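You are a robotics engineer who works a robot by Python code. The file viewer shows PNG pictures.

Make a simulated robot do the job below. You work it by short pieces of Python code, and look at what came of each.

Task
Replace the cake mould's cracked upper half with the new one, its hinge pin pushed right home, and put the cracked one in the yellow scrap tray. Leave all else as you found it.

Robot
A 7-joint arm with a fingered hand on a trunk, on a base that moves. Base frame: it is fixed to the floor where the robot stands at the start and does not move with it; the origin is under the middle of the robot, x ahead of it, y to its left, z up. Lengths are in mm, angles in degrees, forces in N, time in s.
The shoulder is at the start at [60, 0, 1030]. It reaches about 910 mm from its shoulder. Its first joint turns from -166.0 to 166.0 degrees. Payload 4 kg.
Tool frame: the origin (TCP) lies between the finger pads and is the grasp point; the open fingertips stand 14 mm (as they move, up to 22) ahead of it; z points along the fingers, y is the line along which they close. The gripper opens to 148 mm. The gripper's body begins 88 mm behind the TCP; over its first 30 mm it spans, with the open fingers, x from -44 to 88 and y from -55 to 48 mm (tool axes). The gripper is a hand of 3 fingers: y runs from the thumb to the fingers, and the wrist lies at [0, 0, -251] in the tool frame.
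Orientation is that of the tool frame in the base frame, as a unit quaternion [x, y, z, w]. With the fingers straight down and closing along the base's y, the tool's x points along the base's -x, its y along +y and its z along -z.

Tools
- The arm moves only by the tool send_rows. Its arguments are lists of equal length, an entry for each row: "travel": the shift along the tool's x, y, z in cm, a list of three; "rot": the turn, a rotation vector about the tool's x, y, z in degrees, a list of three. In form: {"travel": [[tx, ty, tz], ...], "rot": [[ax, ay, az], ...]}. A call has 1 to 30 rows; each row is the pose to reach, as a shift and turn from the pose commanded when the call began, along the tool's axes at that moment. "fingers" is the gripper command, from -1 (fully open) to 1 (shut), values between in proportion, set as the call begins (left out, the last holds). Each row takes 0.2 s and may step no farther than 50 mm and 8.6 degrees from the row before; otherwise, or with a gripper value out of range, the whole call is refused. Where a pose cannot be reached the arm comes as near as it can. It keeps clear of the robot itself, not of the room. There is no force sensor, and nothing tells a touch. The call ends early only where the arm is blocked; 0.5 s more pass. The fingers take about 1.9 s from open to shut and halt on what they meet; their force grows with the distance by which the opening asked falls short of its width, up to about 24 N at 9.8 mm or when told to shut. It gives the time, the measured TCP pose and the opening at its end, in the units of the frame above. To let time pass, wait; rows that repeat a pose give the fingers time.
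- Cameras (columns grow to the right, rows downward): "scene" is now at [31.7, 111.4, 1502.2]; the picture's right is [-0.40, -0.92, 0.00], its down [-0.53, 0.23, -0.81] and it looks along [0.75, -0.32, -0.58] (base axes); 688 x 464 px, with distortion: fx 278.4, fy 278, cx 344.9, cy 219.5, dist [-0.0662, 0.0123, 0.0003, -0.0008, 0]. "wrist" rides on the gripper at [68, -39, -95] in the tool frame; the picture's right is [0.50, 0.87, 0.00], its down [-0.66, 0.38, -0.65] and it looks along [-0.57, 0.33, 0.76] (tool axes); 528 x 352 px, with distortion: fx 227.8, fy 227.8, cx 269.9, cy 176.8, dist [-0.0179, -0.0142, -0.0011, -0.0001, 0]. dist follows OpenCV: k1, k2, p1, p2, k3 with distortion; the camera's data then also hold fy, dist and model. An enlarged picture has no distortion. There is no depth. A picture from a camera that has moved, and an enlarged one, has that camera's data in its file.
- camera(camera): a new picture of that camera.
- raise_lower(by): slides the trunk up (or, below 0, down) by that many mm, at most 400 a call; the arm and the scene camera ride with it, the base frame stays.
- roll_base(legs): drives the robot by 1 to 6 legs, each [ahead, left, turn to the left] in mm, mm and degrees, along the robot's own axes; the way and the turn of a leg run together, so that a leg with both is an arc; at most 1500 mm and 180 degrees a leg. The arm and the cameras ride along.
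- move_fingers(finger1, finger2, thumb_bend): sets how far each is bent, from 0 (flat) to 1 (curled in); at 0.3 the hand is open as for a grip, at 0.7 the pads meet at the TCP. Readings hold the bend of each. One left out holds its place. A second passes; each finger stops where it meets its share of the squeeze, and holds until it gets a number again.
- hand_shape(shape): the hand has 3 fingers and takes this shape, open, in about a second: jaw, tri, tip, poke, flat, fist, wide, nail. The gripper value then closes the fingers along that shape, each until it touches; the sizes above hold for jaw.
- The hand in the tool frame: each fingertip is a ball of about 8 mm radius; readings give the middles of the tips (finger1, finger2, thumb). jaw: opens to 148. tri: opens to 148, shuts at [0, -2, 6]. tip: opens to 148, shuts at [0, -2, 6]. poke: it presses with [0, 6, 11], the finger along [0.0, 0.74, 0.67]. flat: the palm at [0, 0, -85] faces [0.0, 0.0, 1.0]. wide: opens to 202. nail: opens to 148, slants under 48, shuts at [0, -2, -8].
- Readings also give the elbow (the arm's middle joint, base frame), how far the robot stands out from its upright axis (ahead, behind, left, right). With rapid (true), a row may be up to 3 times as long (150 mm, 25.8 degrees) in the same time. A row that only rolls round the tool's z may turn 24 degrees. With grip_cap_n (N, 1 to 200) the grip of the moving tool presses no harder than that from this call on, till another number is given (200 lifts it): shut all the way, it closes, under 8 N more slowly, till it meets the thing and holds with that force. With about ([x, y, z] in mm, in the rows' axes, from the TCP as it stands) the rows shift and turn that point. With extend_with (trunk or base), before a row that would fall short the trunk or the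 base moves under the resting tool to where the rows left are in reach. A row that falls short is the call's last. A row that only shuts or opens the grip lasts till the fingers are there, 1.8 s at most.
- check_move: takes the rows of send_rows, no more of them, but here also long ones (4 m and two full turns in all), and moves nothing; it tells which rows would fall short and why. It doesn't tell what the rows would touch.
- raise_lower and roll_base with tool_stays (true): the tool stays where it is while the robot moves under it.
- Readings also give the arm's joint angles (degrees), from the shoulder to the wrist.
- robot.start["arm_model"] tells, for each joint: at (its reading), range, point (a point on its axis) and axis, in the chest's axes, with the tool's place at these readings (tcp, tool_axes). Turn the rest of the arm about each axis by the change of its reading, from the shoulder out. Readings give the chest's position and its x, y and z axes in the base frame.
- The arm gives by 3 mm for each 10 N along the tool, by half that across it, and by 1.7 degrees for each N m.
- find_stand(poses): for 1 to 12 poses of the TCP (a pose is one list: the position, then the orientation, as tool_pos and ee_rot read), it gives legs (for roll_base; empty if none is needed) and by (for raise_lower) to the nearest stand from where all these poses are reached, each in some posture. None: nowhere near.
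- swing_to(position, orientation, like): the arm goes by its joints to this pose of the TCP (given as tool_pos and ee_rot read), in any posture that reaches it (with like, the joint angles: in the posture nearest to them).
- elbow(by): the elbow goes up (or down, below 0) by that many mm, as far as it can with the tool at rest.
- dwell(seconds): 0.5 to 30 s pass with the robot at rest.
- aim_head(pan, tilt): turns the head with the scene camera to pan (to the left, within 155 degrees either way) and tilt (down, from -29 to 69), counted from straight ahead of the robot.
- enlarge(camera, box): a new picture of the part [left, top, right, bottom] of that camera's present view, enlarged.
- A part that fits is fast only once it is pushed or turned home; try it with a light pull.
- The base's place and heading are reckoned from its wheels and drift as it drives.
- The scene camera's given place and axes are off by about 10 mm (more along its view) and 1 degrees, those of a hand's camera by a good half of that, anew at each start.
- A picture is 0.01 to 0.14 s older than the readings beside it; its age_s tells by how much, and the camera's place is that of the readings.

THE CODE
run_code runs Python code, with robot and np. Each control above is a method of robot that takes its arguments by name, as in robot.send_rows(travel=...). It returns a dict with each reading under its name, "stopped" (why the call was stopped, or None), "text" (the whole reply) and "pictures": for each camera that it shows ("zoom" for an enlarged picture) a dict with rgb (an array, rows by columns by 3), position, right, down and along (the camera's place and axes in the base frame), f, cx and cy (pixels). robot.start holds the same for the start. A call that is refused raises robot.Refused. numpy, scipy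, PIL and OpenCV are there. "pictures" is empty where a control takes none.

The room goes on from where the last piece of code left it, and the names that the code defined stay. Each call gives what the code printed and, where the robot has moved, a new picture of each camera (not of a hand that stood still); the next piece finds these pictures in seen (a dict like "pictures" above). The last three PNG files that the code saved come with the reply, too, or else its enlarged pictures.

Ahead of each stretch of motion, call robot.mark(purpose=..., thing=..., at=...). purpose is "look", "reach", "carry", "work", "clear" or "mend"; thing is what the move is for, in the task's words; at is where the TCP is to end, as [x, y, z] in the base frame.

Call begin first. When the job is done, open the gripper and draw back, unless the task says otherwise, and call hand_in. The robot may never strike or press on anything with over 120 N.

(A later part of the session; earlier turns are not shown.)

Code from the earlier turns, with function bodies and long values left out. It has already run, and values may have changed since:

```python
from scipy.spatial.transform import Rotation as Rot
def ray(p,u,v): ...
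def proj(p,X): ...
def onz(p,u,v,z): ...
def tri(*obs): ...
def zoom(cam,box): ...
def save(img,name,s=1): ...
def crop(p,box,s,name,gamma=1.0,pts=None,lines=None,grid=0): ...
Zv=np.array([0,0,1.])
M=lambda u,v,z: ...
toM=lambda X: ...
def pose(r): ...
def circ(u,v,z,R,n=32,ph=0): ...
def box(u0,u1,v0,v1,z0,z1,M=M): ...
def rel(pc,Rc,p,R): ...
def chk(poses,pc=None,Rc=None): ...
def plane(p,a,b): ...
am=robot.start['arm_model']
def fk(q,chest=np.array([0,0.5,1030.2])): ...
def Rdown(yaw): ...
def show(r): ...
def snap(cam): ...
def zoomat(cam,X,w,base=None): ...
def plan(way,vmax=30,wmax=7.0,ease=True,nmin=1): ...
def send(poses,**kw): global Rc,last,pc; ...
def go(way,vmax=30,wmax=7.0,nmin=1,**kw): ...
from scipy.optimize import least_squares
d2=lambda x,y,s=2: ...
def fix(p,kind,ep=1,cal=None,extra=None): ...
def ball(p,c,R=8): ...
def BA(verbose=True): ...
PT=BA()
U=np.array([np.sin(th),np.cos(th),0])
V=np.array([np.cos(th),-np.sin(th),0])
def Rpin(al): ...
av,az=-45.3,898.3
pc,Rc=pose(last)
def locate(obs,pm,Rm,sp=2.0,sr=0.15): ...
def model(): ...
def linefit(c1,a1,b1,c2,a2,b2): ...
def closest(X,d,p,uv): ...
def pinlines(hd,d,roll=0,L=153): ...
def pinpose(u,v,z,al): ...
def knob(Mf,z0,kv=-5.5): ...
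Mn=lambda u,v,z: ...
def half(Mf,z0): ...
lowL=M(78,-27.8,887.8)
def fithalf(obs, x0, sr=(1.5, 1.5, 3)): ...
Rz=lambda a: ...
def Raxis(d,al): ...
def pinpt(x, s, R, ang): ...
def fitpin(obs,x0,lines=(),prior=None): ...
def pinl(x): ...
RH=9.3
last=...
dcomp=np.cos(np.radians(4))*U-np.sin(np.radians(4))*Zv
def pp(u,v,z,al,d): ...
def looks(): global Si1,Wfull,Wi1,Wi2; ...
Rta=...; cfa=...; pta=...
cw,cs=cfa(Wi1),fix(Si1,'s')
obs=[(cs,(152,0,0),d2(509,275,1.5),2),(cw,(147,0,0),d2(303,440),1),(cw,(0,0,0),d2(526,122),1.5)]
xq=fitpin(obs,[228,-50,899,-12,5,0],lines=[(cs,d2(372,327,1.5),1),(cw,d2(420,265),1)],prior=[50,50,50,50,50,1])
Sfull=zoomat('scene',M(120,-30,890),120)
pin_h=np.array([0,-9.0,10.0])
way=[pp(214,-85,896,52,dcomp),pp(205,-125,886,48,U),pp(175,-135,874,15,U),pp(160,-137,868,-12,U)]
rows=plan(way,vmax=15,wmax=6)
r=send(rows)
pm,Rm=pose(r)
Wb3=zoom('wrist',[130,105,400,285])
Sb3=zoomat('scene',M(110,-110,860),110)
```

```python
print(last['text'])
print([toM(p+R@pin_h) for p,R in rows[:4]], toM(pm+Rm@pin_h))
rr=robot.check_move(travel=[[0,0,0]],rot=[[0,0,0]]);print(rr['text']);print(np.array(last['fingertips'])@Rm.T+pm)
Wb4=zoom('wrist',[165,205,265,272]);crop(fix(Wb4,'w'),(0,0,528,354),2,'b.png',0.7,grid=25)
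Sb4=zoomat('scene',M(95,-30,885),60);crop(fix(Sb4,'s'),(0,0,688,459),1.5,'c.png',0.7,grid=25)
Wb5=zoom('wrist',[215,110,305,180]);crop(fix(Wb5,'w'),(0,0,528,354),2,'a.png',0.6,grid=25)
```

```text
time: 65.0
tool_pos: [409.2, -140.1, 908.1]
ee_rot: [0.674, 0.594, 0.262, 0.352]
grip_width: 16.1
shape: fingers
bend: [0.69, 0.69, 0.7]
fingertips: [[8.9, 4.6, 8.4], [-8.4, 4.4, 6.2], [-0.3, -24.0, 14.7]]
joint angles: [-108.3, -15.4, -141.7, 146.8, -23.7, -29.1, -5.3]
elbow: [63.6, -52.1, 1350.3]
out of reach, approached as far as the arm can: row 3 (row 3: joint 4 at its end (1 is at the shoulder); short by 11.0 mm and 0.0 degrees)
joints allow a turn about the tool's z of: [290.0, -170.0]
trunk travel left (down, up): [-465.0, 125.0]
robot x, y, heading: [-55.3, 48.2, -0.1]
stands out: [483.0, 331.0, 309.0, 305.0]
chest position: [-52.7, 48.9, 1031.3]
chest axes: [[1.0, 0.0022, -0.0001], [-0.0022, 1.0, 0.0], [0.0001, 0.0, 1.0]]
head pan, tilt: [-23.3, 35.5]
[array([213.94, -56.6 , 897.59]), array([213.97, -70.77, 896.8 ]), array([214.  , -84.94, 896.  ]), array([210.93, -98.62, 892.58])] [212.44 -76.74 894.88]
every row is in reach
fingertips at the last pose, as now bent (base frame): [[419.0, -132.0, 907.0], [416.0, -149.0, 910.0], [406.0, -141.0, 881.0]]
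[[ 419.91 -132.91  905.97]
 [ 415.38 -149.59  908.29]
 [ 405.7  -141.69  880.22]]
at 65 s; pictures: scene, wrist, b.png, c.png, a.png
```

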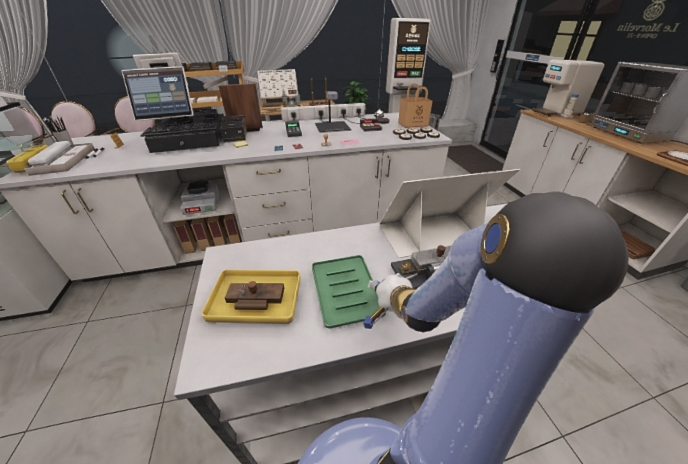

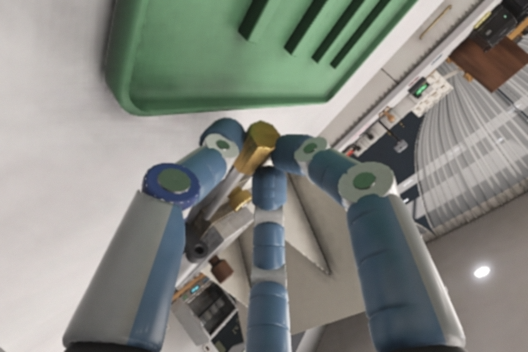

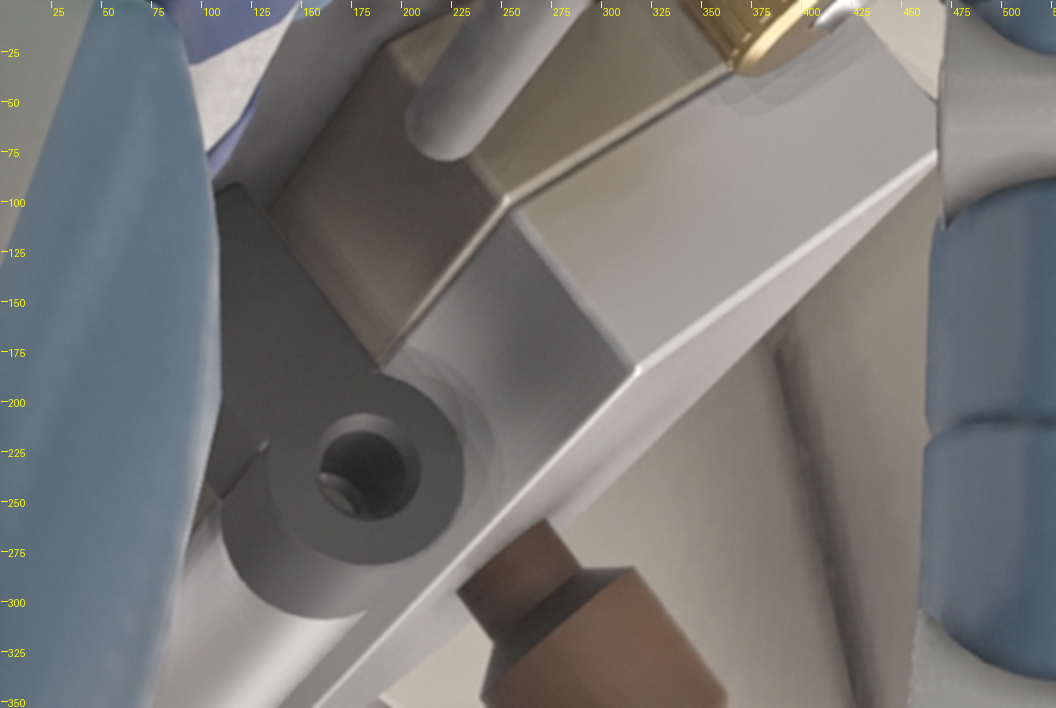

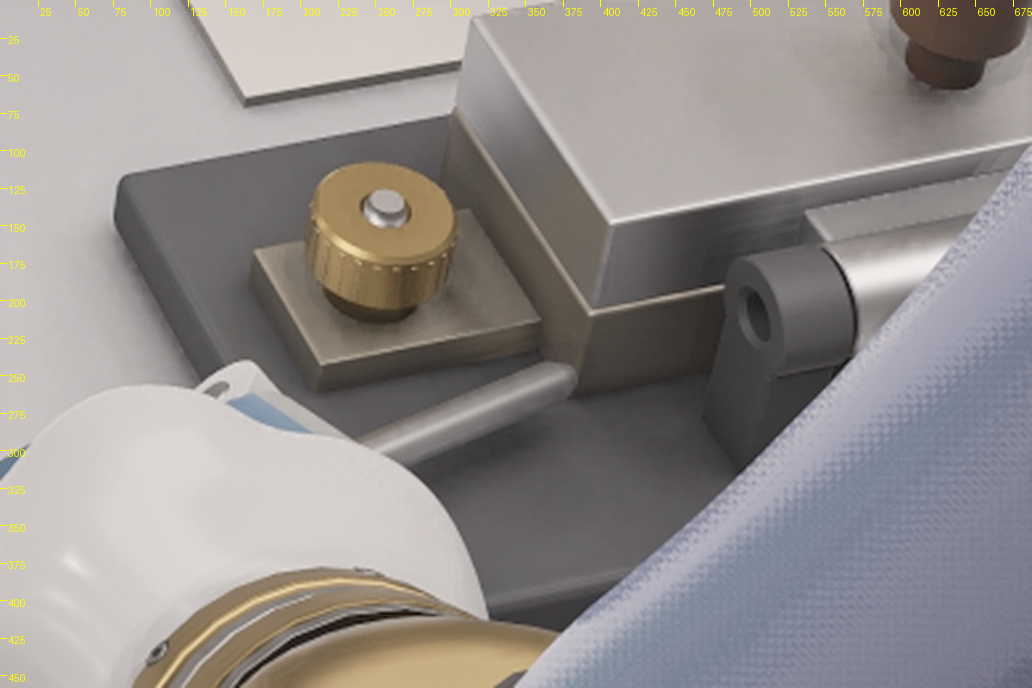

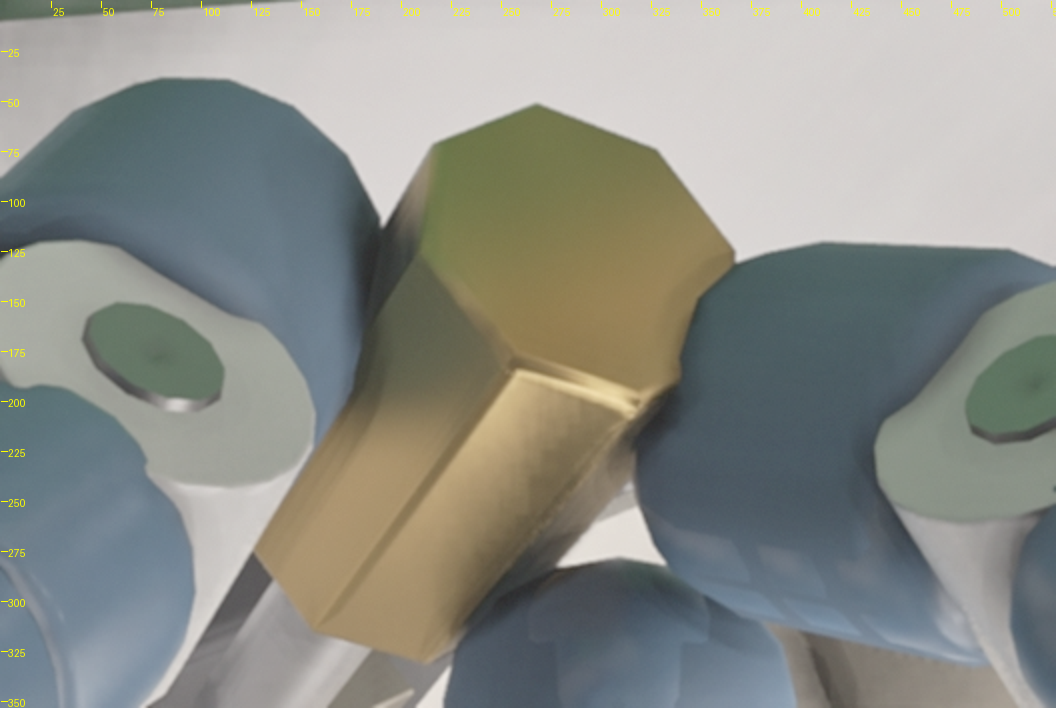

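```python
def send(poses,**kw):
    global pc,Rc,last
    assert len(poses)<=30,len(poses)
    c=chk(poses,pc,Rc)['text']
    if not c.startswith('every row'): print('NOT SENT',c); return None
    rows=[rel(pc,Rc,p,R) for p,R in poses]
    r=robot.send_rows(travel=[[float(x) for x in a] for a,b in rows],rot=[[float(x) for x in b] for a,b in rows],**kw)
    last=r
    if r['stopped'] or 'out of reach' in r['text']: print('STOPPED',r['text']); pc,Rc=pose(r)
    else: pc,Rc=poses[-1]
    pm,Rm=pose(r); print('err',pm-pc,Rot.from_matrix(Rm@Rc.T).as_rotvec(degrees=True)); show(r)
    return r
pc=pm+np.array([0.5,1.0,0.8]);Rc=Raxis(dcomp,52)
# scene camera: small shift so that it agrees with the mould's marks
def scenefix(p,obs):
    q=dict(fix(p,'s'));e=np.mean([np.array(uv)-proj(q,X)[0] for X,uv in obs],0);print('scene shift px',e,[np.round(np.array(uv)-proj(q,X)[0]-e,1) for X,uv in obs]);q['cx']+=e[0];q['cy']+=e[1];return q
bore=M(57.5,av,az)
cs=scenefix(Sb4,[(bore,d2(754,315,1.5)),(lowL,d2(592,314,1.5)),(PT['sl'],d2(387,201,1.5))])
ptb,Rtb,cfb=locate([(Wb4,bore,d2(367,467)),(Wb4,M(77.5,-27.4,908.6),d2(637,371)),(Wb4,lowL,d2(506,201)),(Wb3,PT['sl'],d2(453,393))],pm,Rm,sp=3,sr=0.2)
c5,c4=cfb(Wb5),cfb(Wb4)
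obs=[(c5,(0.2,RH,a),d2(*uv),2) for a,uv in [(247.5,(433,146)),(202.5,(421,253)),(157.5,(514,366)),(112.5,(633,407)),(22.5,(735,253)),(-22.5,(657,150)),(-67.5,(537,103))]]
obs+=[(c5,(29.8,RH,a),d2(*uv),2) for a,uv in [(202.5,(254,553)),(157.5,(320,628)),(112.5,(428,662))]]
obs+=[(cs,(152,0,0),d2(577,376,1.5),2),(c4,(147,0,0),d2(445,122),1)]
xq=fitpin(obs,[227,-78,893,-16,5,0],lines=[(cs,d2(388,453,1.5),1),(cs,d2(550,380,1.5),1)])
hT=Rtb.T@(pinpt(xq,0,0,0)-ptb);tT=Rtb.T@(pinpt(xq,152,0,0)-ptb);dT=(hT-tT)/152
print('tip',toM(pinpt(xq,152,0,0)),'hT',hT,'tT',tT,'dT',dT,'true-cmd',ptb-pc)
def Ralign(dT,al,d=None):
    # tool orientation that lays the held pin along d, with the hand tilted by al about the pin
    d=U if d is None else d
    y=np.array([0,1.,0]);y=y-(y@dT)*dT;y/=np.linalg.norm(y);Bt=np.stack([dT,y,np.cross(dT,y)],1)
    return Raxis(d,al)@Bt.T
Ri=Ralign(dT,52)
chest=np.array(last['chest position']);q0=np.array(last['joint angles']);lim=np.array(am['range'])
def ik(p,R,zel,q0):
    def res(q):
        a,b,pts=fk(q,chest);return np.r_[a-p,Rot.from_matrix(R.T@b).as_rotvec()*300,(pts[3][2]-zel)*0.3]
    s=least_squares(res,np.clip(q0,lim[:,0]+.1,lim[:,1]-.1),bounds=(lim[:,0],lim[:,1]));return s.x,s.cost,fk(s.x,chest)[2]
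def segd(a,b,c,d):
    t=np.linspace(0,1,60)[:,None];P=a+t*(b-a);Q=c+t*(d-c);return np.min(np.linalg.norm(P[:,None]-Q[None],axis=2))
cam=np.array(Sb4['position'])
for tu in (68,0,-62):
  p=M(tu,av,az)-Ri@tT;q=q0.copy()
  for zel in (1340,1280,1220,1160,1110):
    q,c,pts=ik(p,Ri,zel,q);print(tu,zel,np.round(q),round(c,1),pts[3].round(),'LOS fore',round(segd(pts[3],pts[5],cam,bore)),'upper',round(segd(pts[1],pts[3],cam,bore)),'hand',round(segd(pts[5],p-80*Ri[:,2],cam,bore)))
```

```text
scene shift px [-0.87  0.73] [array([ 0.5, -1.7]), array([0.2, 2.4]), array([-0.7, -0.7])]
corr [ 2.05 -1.25 -0.98  0.05 -0.07 -0.  ] res [-0.7 -0.3 -0.6 -1.1  2.1  3.5  0.6  0.1] sd [0.94 1.7  0.59 0.2  0.21 0.2 ]
pin [226.82 -74.07 893.42 -16.07   5.77   0.31] res [ 1.  -0.4  0.8  0.1 -0.8  0.   2.2  0.3  0.4 -0.5 -0.3 -0.3 -0.7  0.2
 -2.4 -3.3 -1.2  1.5 -0.1  0.6 -0.1 -2.2 -0.6 -0.1  4.  -0.2] sd [0.39 0.64 0.26 0.16 0.09 0.61]
tip [ 81.5  -32.21 878.12] hT [15.28 -8.35 10.02] tT [-128.69   -1.8    58.32] dT [ 0.95 -0.04 -0.32] true-cmd [ 1.55 -2.25 -1.78]
68 1340 [-119.  -20. -135.  144.   33.  -38.  -41.] 0.0 [  96.  -59. 1340.] LOS fore 13 upper 66 hand 106
68 1280 [ -95.  -41. -105.  144.   45.  -54.  -68.] 0.0 [  63. -174. 1280.] LOS fore 41 upper 146 hand 106
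68 1220 [-91. -55. -97. 144.  47. -65. -80.] 0.0 [  50. -229. 1220.] LOS fore 54 upper 180 hand 106
68 1160 [-90. -67. -92. 144.  46. -74. -90.] 0.0 [  46. -262. 1160.] LOS fore 64 upper 203 hand 106
68 1110 [-90. -77. -88. 144.  45. -81. -96.] 0.0 [  46. -278. 1110.] LOS fore 71 upper 217 hand 106
0 1340 [-117.  -19. -147.  140.   13.  -31.  -31.] 0.0 [  89.  -67. 1339.] LOS fore 26 upper 75 hand 53
0 1280 [ -85.  -41. -108.  140.   37.  -43.  -71.] 0.0 [  23. -180. 1280.] LOS fore 46 upper 170 hand 54
0 1220 [-81. -55. -99. 140.  43. -53. -87.] 0.0 [  -2. -232. 1220.] LOS fore 50 upper 207 hand 54
0 1160 [-79. -67. -93. 140.  45. -62. -98.] 0.0 [ -15. -264. 1160.] LOS fore 53 upper 231 hand 54
0 1110 [ -79.  -77.  -89.  140.   45.  -69. -105.] 0.0 [ -19. -279. 1110.] LOS fore 54 upper 245 hand 54
-62 1340 [-108.  -23. -147.  134.   -0.  -26.  -27.] 4.6 [  74.  -96. 1330.] LOS fore 46 upper 100 hand 11
-62 1280 [ -80.  -40. -113.  134.   31.  -33.  -72.] 0.0 [   3. -181. 1280.] LOS fore 46 upper 182 hand 11
-62 1220 [ -74.  -55. -102.  134.   42.  -42.  -93.] 0.0 [ -34. -229. 1220.] LOS fore 46 upper 221 hand 11
-62 1160 [ -72.  -67.  -95.  134.   46.  -51. -106.] 0.0 [ -53. -258. 1160.] LOS fore 46 upper 244 hand 11
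-62 1110 [ -72.  -76.  -90.  134.   47.  -58. -114.] 0.0 [ -60. -273. 1110.] LOS fore 46 upper 257 hand 11
at 65 s; pictures: none, as the robot has not moved
```

```python
off=ptb-pc
robot.mark(purpose='look',thing='hinge pin',at=[float(x) for x in pc])
r=robot.elbow(by=-190);last=r;show(r)
tgt=M(70,av,az)-Ri@tT-off
robot.mark(purpose='carry',thing='hinge pin',at=[float(x) for x in tgt])
r=go([(tgt,Ri)],vmax=8,wmax=4)
pm,Rm=pose(r)
def looks(wbox=[165,185,265,252],su=75,sw=60):
    global Wi1,Wi2,Si1
    Wi1=zoom('wrist',[130,105,400,285]);crop(fix(Wi1,'w'),(0,0,528,354),2,'a.png',0.7,grid=25)
    Wi2=zoom('wrist',wbox);crop(fix(Wi2,'w'),(0,0,528,354),2,'b.png',0.7,grid=25)
    Si1=zoomat('scene',M(su,av,az),sw);crop(fix(Si1,'s'),(0,0,688,459),1.5,'c.png',0.7,grid=25)
looks()
```

```text
stopped None; time 67.0; tool_pos [409.3, -140.0, 907.7]; ee_rot [0.673, 0.596, 0.262, 0.351]; grip_width 16.0; bend [0.69, 0.69, 0.7]; fingertips [[9.0, 3.7, 5.9], [-7.8, 4.2, 6.0], [0.4, -23.5, 13.8]]; joint angles [-72.6, -67.2, -90.5, 146.8, 47.2, -46.3, -104.4]; elbow [-49.6, -257.3, 1163.0]; robot x, y, heading [-55.3, 48.3, -0.1]; chest position [-52.4, 50.5, 1030.4]; 
err [-0.65 -0.68 -0.22] [0.27 0.31 0.21]
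stopped None; time 68.7; tool_pos [433.5, -145.7, 914.9]; ee_rot [0.734, 0.511, 0.176, 0.411]; grip_width 16.0; bend [0.69, 0.69, 0.7]; fingertips [[9.0, 3.7, 5.9], [-7.8, 4.2, 6.0], [0.4, -23.5, 13.8]]; joint angles [-90.1, -63.7, -91.7, 143.9, 48.1, -71.6, -87.5]; elbow [45.0, -253.5, 1178.2]; robot x, y, heading [-55.3, 48.2, -0.1]; chest position [-53.2, 50.0, 1029.2];
at 69 s; pictures: scene, wrist, a.png, b.png, c.png
```

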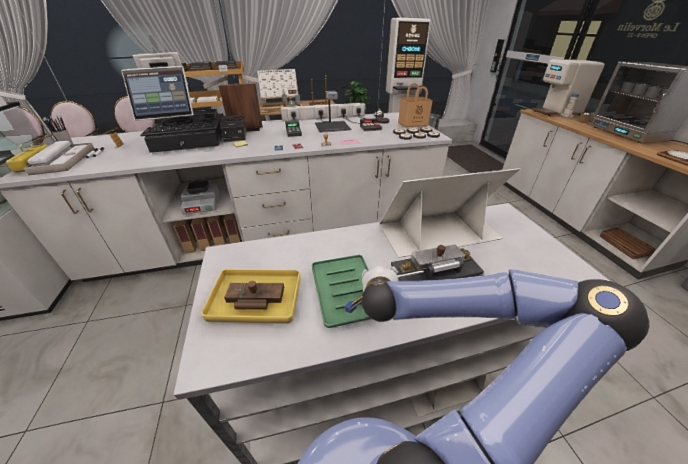

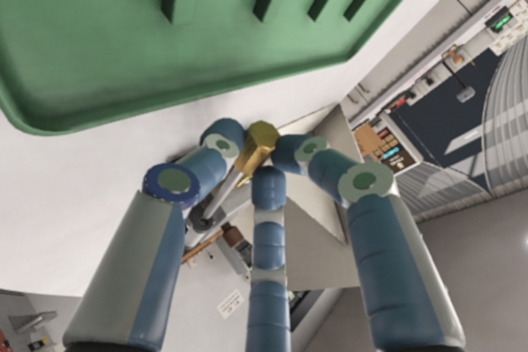

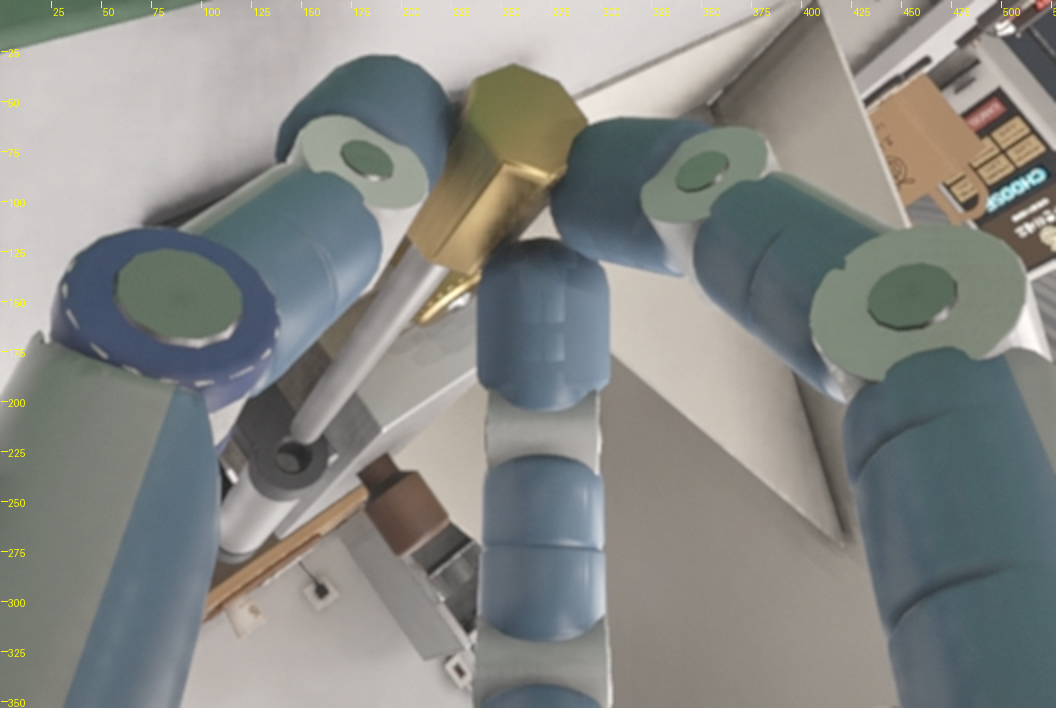

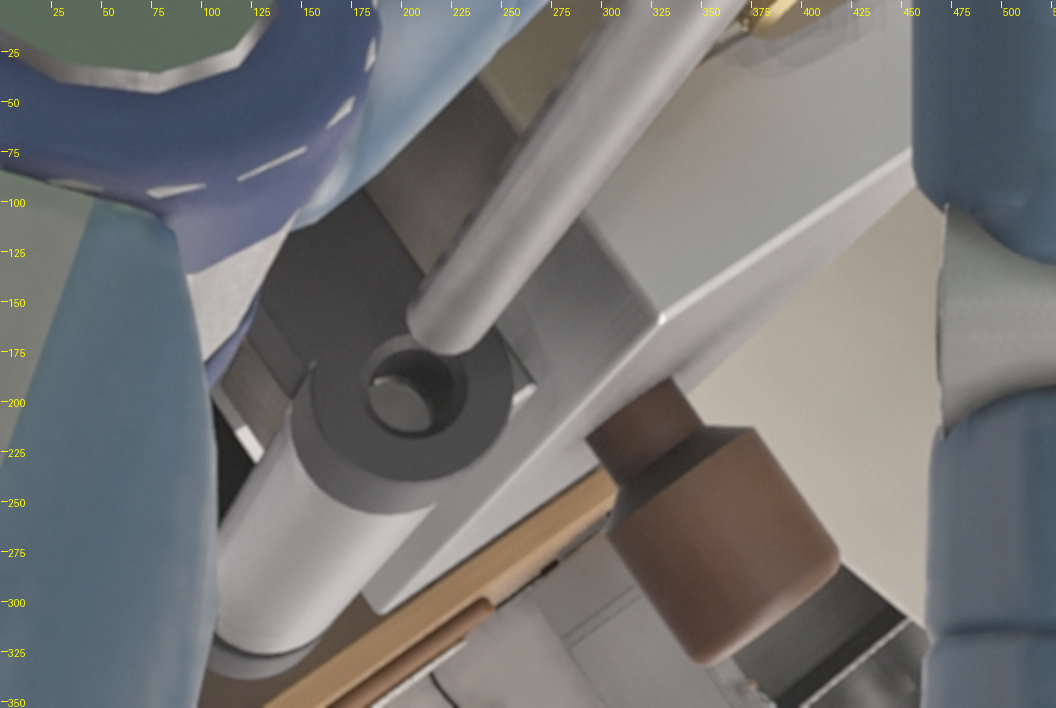

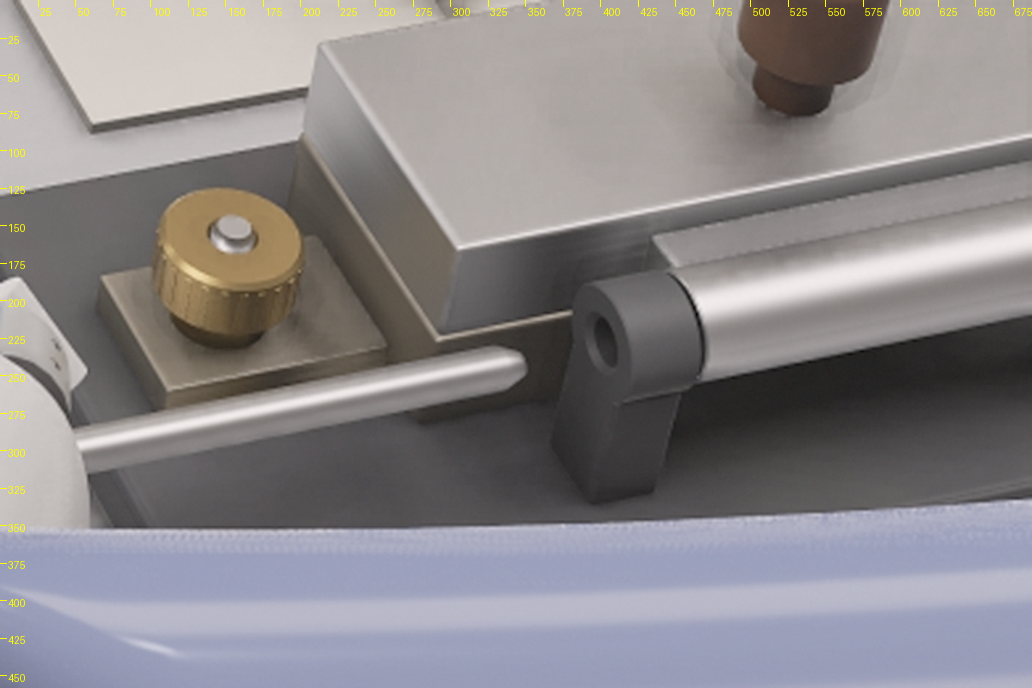

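```python
cs=scenefix(Si1,[(bore,d2(602,339,1.5))])
print(proj(cs,[lowL,PT['sl']])*1.5+.75,'seen (440,340) (235,226)')
ptc,Rtc,cfc=locate([(Wi2,bore,d2(413,387)),(Wi2,bore,d2(413,387)),(Wi2,M(77.5,-27.4,908.6),d2(661,319)),(Wi2,M(-78.5,-27.4,908.6),d2(383,614)),(Wi2,M(-57.5,av,az),d2(249,626))],pm,Rm,sp=3,sr=0.2)
c2,c1=cfc(Wi2),cfc(Wi1)
obs=[(cs,(152,0,0),d2(526,365,1.5),1),(c2,(147,0,0),d2(449,315),1),(c1,(0,0,0),d2(526,121),2)]
xq=fitpin(obs,[222,-45,898,0,0,0],lines=[(cs,d2(100,447,1.5),1),(cs,d2(495,369,1.5),1),(c2,d2(662,20),1)],prior=[50,50,50,50,50,1])
print('tip',toM(pinpt(xq,152,0,0)),'hT',Rtc.T@(pinpt(xq,0,0,0)-ptc),'true-cmd',ptc-pc)
axl=[np.array([M(200,av,az),M(-58,av,az)])]+[circ(57.5,av,az,r_) for r_ in (10.3,5.6,4.3)]
crop(c2,(0,0,528,354),2,'b.png',0.7,grid=25,lines=pinl(xq)+axl)
crop(cs,(0,150,450,350),2.3,'c.png',0.7,grid=25,lines=pinl(xq)+axl)
```

```text
scene shift px [-0.01 -2.37] [array([0., 0.])]
[[440.32 331.96]
 [236.3  223.54]] seen (440,340) (235,226)
corr [ 2.94 -1.59 -2.1   0.02 -0.04 -0.03] res [ 0.1  0.1  0.1  0.1 -0.1 -0.1 -3.9  3.7  2.  -8.4] sd [0.67 2.   0.53 0.19 0.2  0.19]
pin [223.81 -48.48 899.4   -1.25   1.23   0.  ] res [-0.6 -2.1 -4.2  0.1  1.4  0.5 -0.1  0.7 -0.4  0.  -0.1  0.  -0.   0.
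  0. ] sd [0.42 0.69 0.42 0.32 0.21 1.  ]
tip [ 71.88 -45.17 896.14] hT [15.54 -9.51  5.73] true-cmd [ 2.29 -2.27 -2.32]
at 69 s; pictures: b.png, c.png
```

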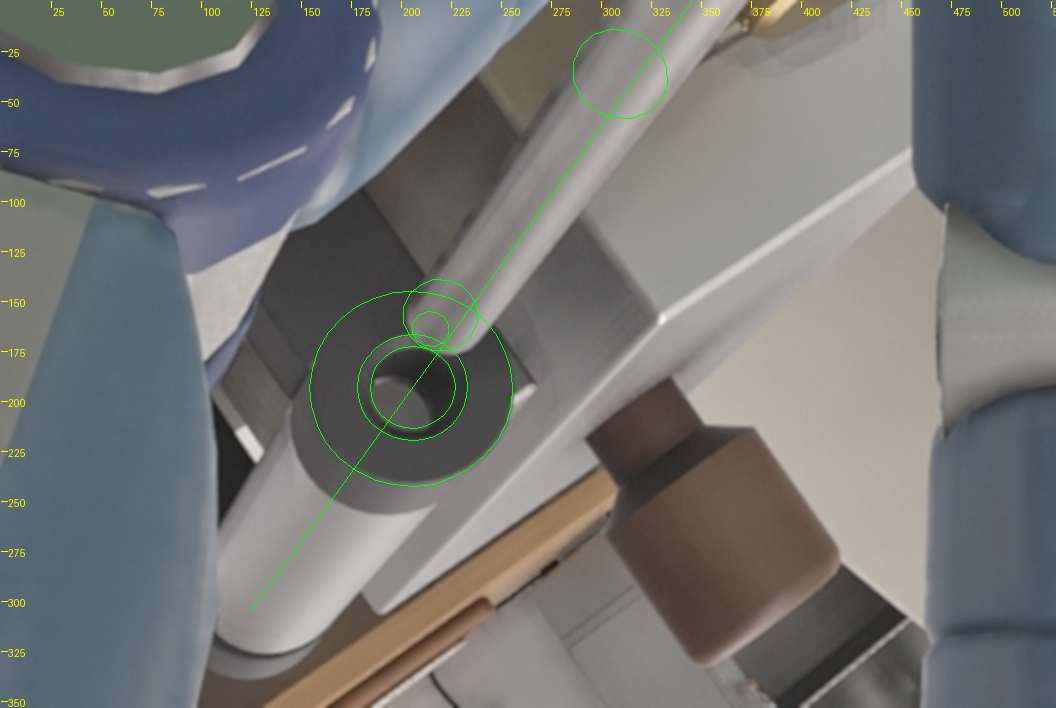

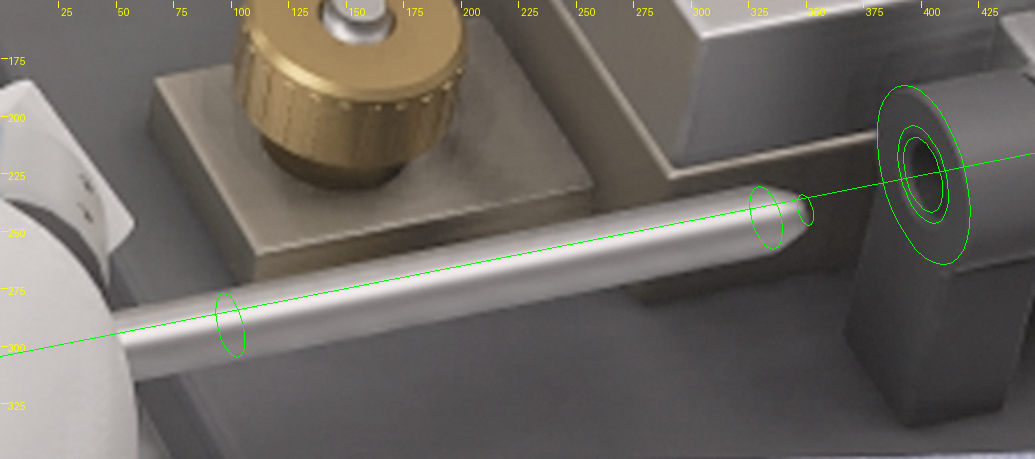

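```python
X,d=linefit(c2,d2(449,315),d2(662,20),cs,d2(100,447,1.5),d2(495,369,1.5))
at=lambda u:toM(X+d*(u-toM(X)[0])/(d@U))
print(at(75)-[0,av,az],at(130)-[0,av,az],at(210)-[0,av,az])
e=at(75)-[0,av,az];p6=pc-e[1]*V-e[2]*Zv
robot.mark(purpose='work',thing='hinge pin',at=[float(x) for x in p6-136*U])
r=send([(p6-s*U,Rc) for s in (2,5,8,11)])
pm,Rm=pose(r);looks()
```

```text
[75.   -1.19 -0.9 ] [130.    -1.55  -0.49] [210.    -2.06   0.11]
err [-0.02  0.67  0.09] [0.27 0.31 0.21]
stopped None; time 69.9; tool_pos [433.6, -155.4, 916.1]; ee_rot [0.734, 0.511, 0.176, 0.411]; grip_width 16.0; bend [0.69, 0.69, 0.7]; fingertips [[9.0, 3.7, 5.9], [-7.8, 4.2, 6.0], [0.4, -23.5, 13.8]]; joint angles [-88.2, -63.4, -91.6, 143.5, 48.0, -69.7, -88.9]; elbow [36.3, -254.1, 1177.8]; robot x, y, heading [-55.3, 48.2, -0.1]; chest position [-53.1, 50.1, 1029.1];
at 70 s; pictures: scene, wrist, a.png, b.png, c.png
```

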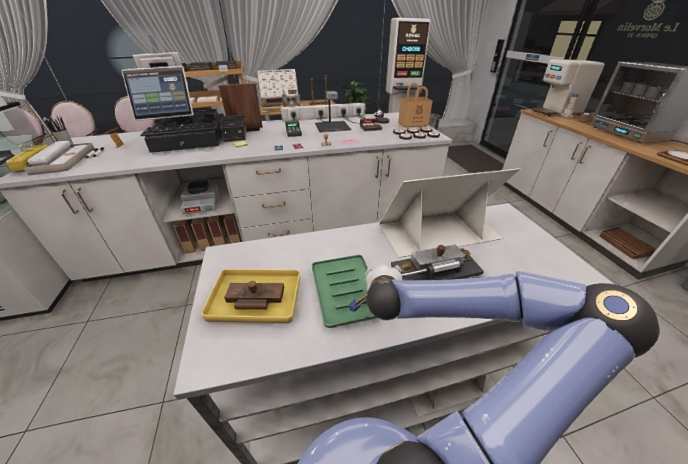

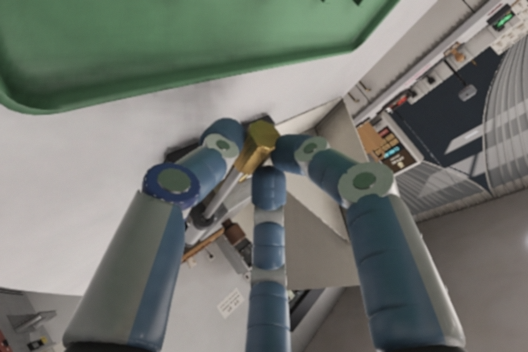

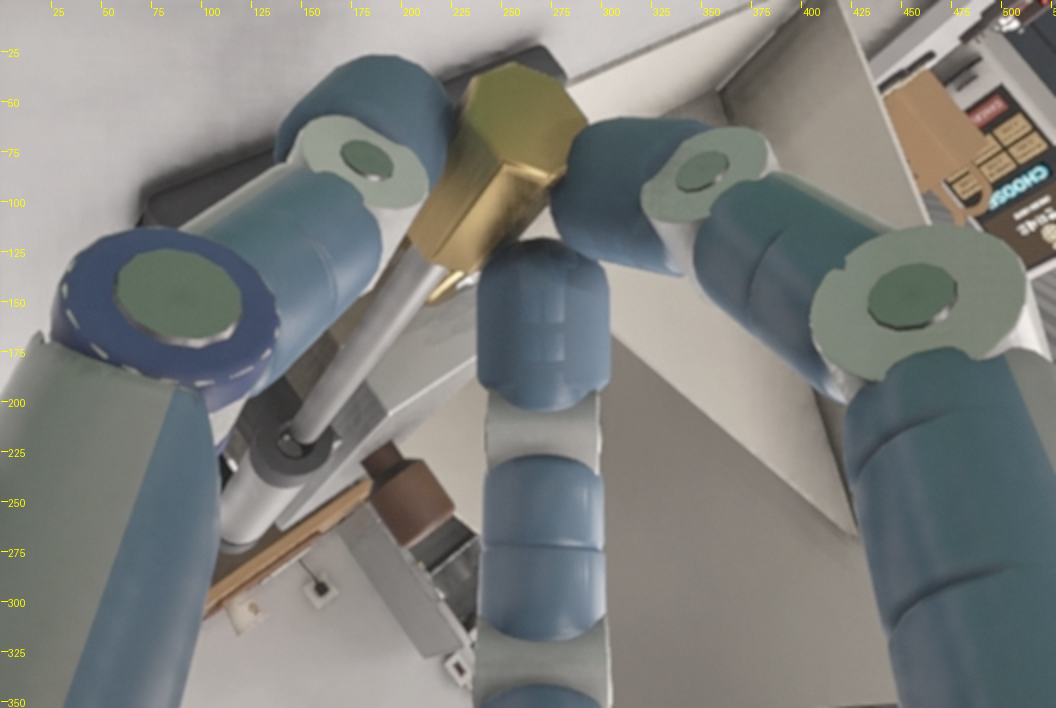

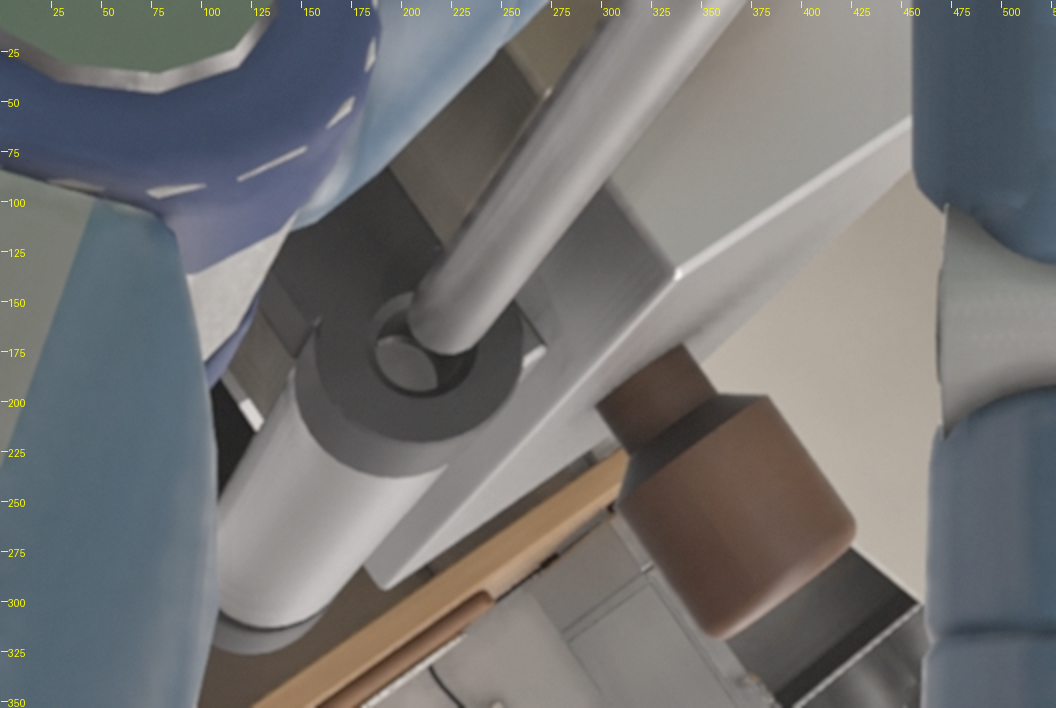

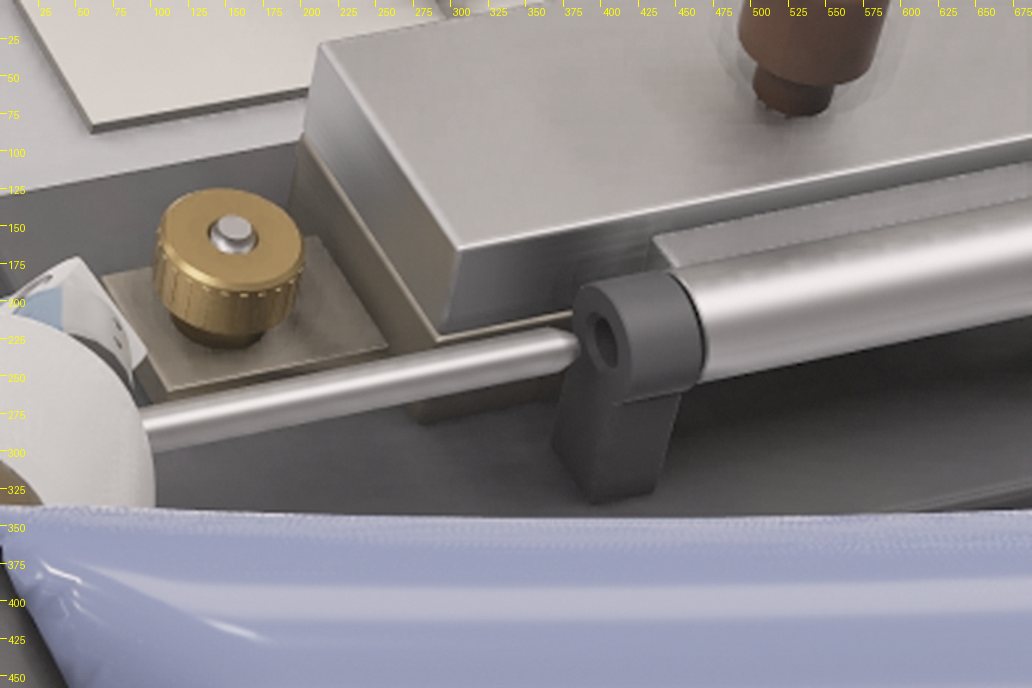

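```python
p6=p6+0.4*V-0.6*Zv
r=send([(p6-s*U,Rc) for s in (14,17,20,24,28,32,36,40)])
pm,Rm=pose(r);looks()
```

```text
err [-1.1  -1.92  0.89] [0.27 0.31 0.21]
stopped None; time 71.8; tool_pos [428.4, -186.7, 916.3]; ee_rot [0.734, 0.511, 0.176, 0.411]; grip_width 15.8; bend [0.69, 0.69, 0.7]; fingertips [[9.0, 3.7, 5.9], [-7.8, 4.2, 6.0], [0.0, -24.1, 15.2]]; joint angles [-83.2, -64.2, -92.4, 142.1, 46.5, -65.0, -92.7]; elbow [7.3, -257.4, 1174.5]; robot x, y, heading [-55.3, 48.2, -0.1]; chest position [-52.8, 48.6, 1029.9];
at 72 s; pictures: scene, wrist, a.png, b.png, c.png
```

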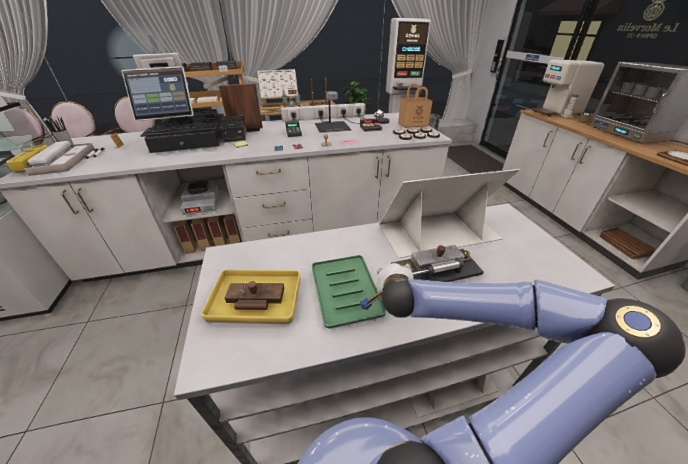

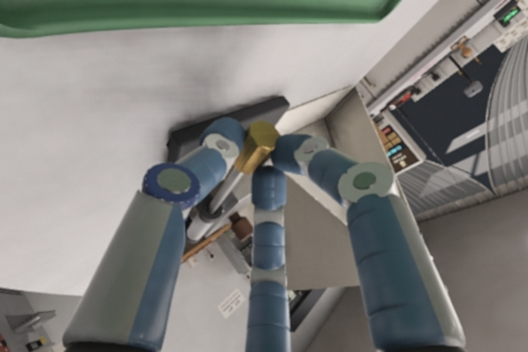

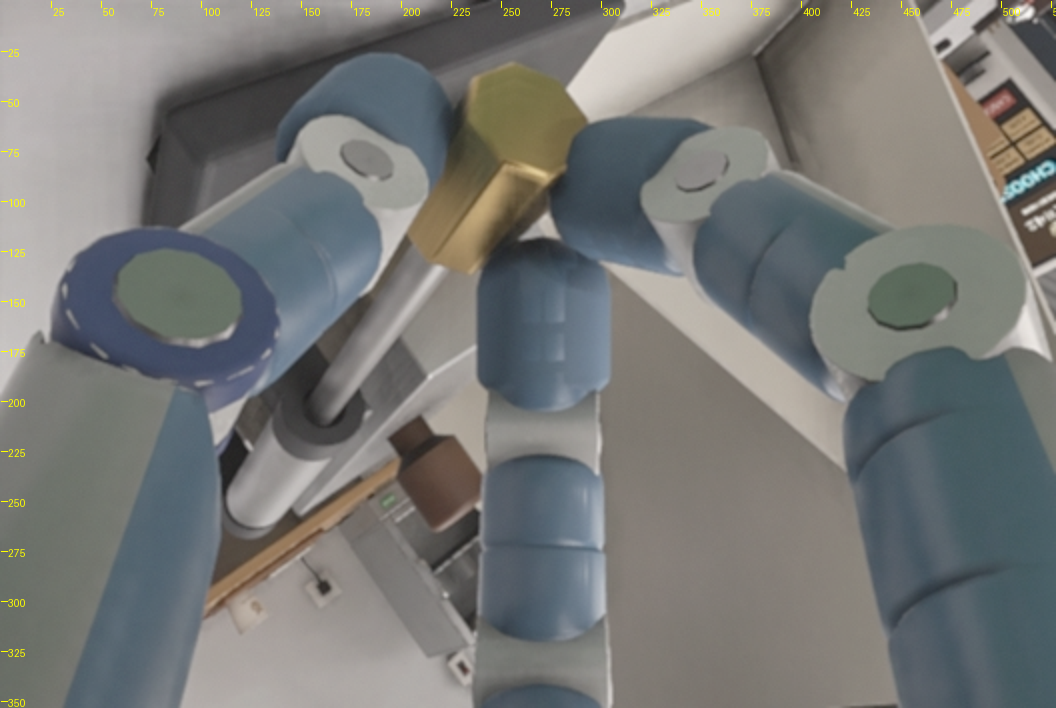

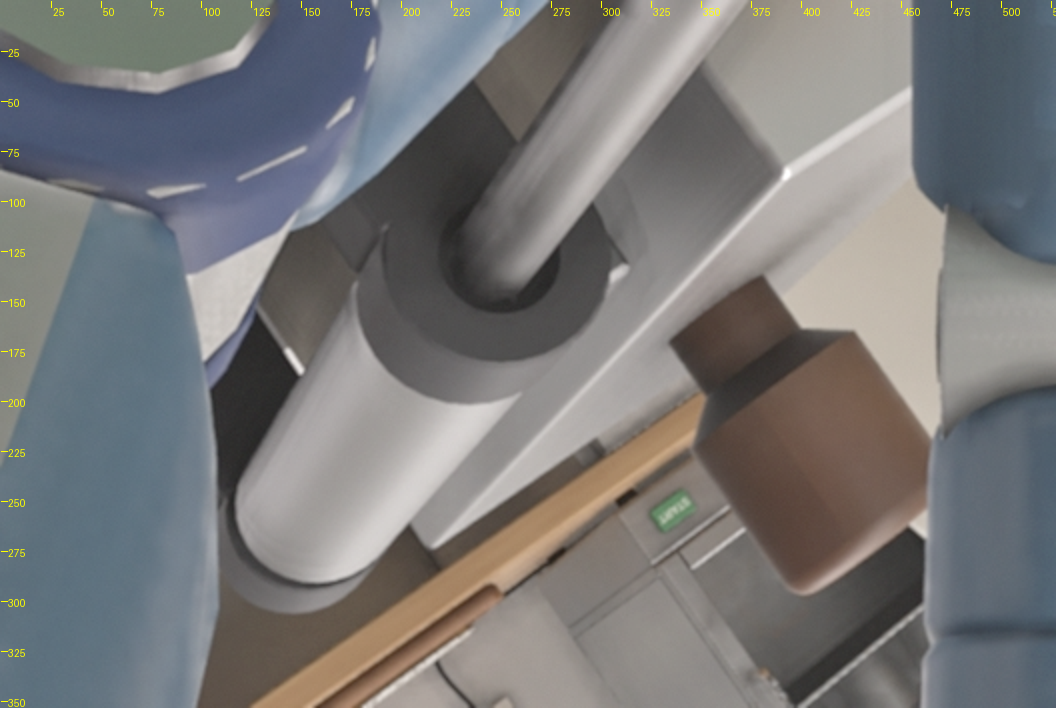

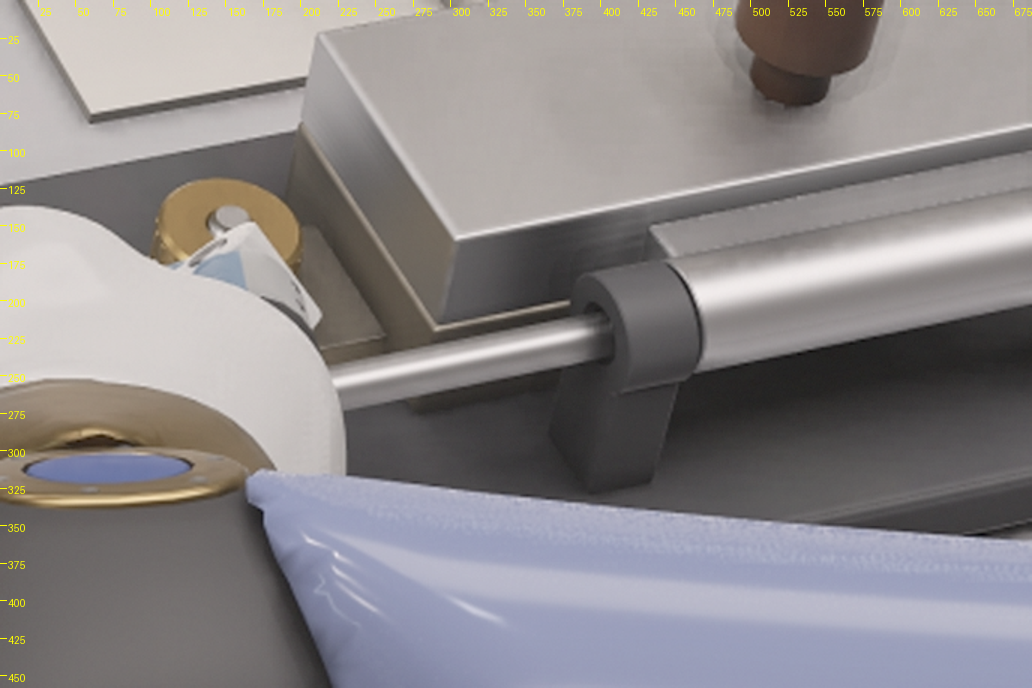

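```python
r=send([(p6-s*U,Rc) for s in (46,55,66,77,88,97,104,109)])
pm,Rm=pose(r);looks([170,150,300,237],20,90)
```

```text
err [-2.27 -0.26 -0.61] [0.18 0.25 0.19]
stopped None; time 73.9; tool_pos [416.5, -253.2, 914.8]; ee_rot [0.734, 0.511, 0.176, 0.412]; grip_width 15.7; bend [0.7, 0.68, 0.7]; fingertips [[6.8, 6.6, 4.9], [-8.6, 7.1, 7.0], [0.1, -21.2, 14.0]]; joint angles [-73.9, -65.3, -93.6, 136.6, 46.8, -53.8, -102.8]; elbow [-41.4, -256.0, 1166.1]; robot x, y, heading [-55.3, 48.3, -0.1]; chest position [-51.8, 49.0, 1029.6];
at 74 s; pictures: scene, wrist, a.png, b.png, c.png
```

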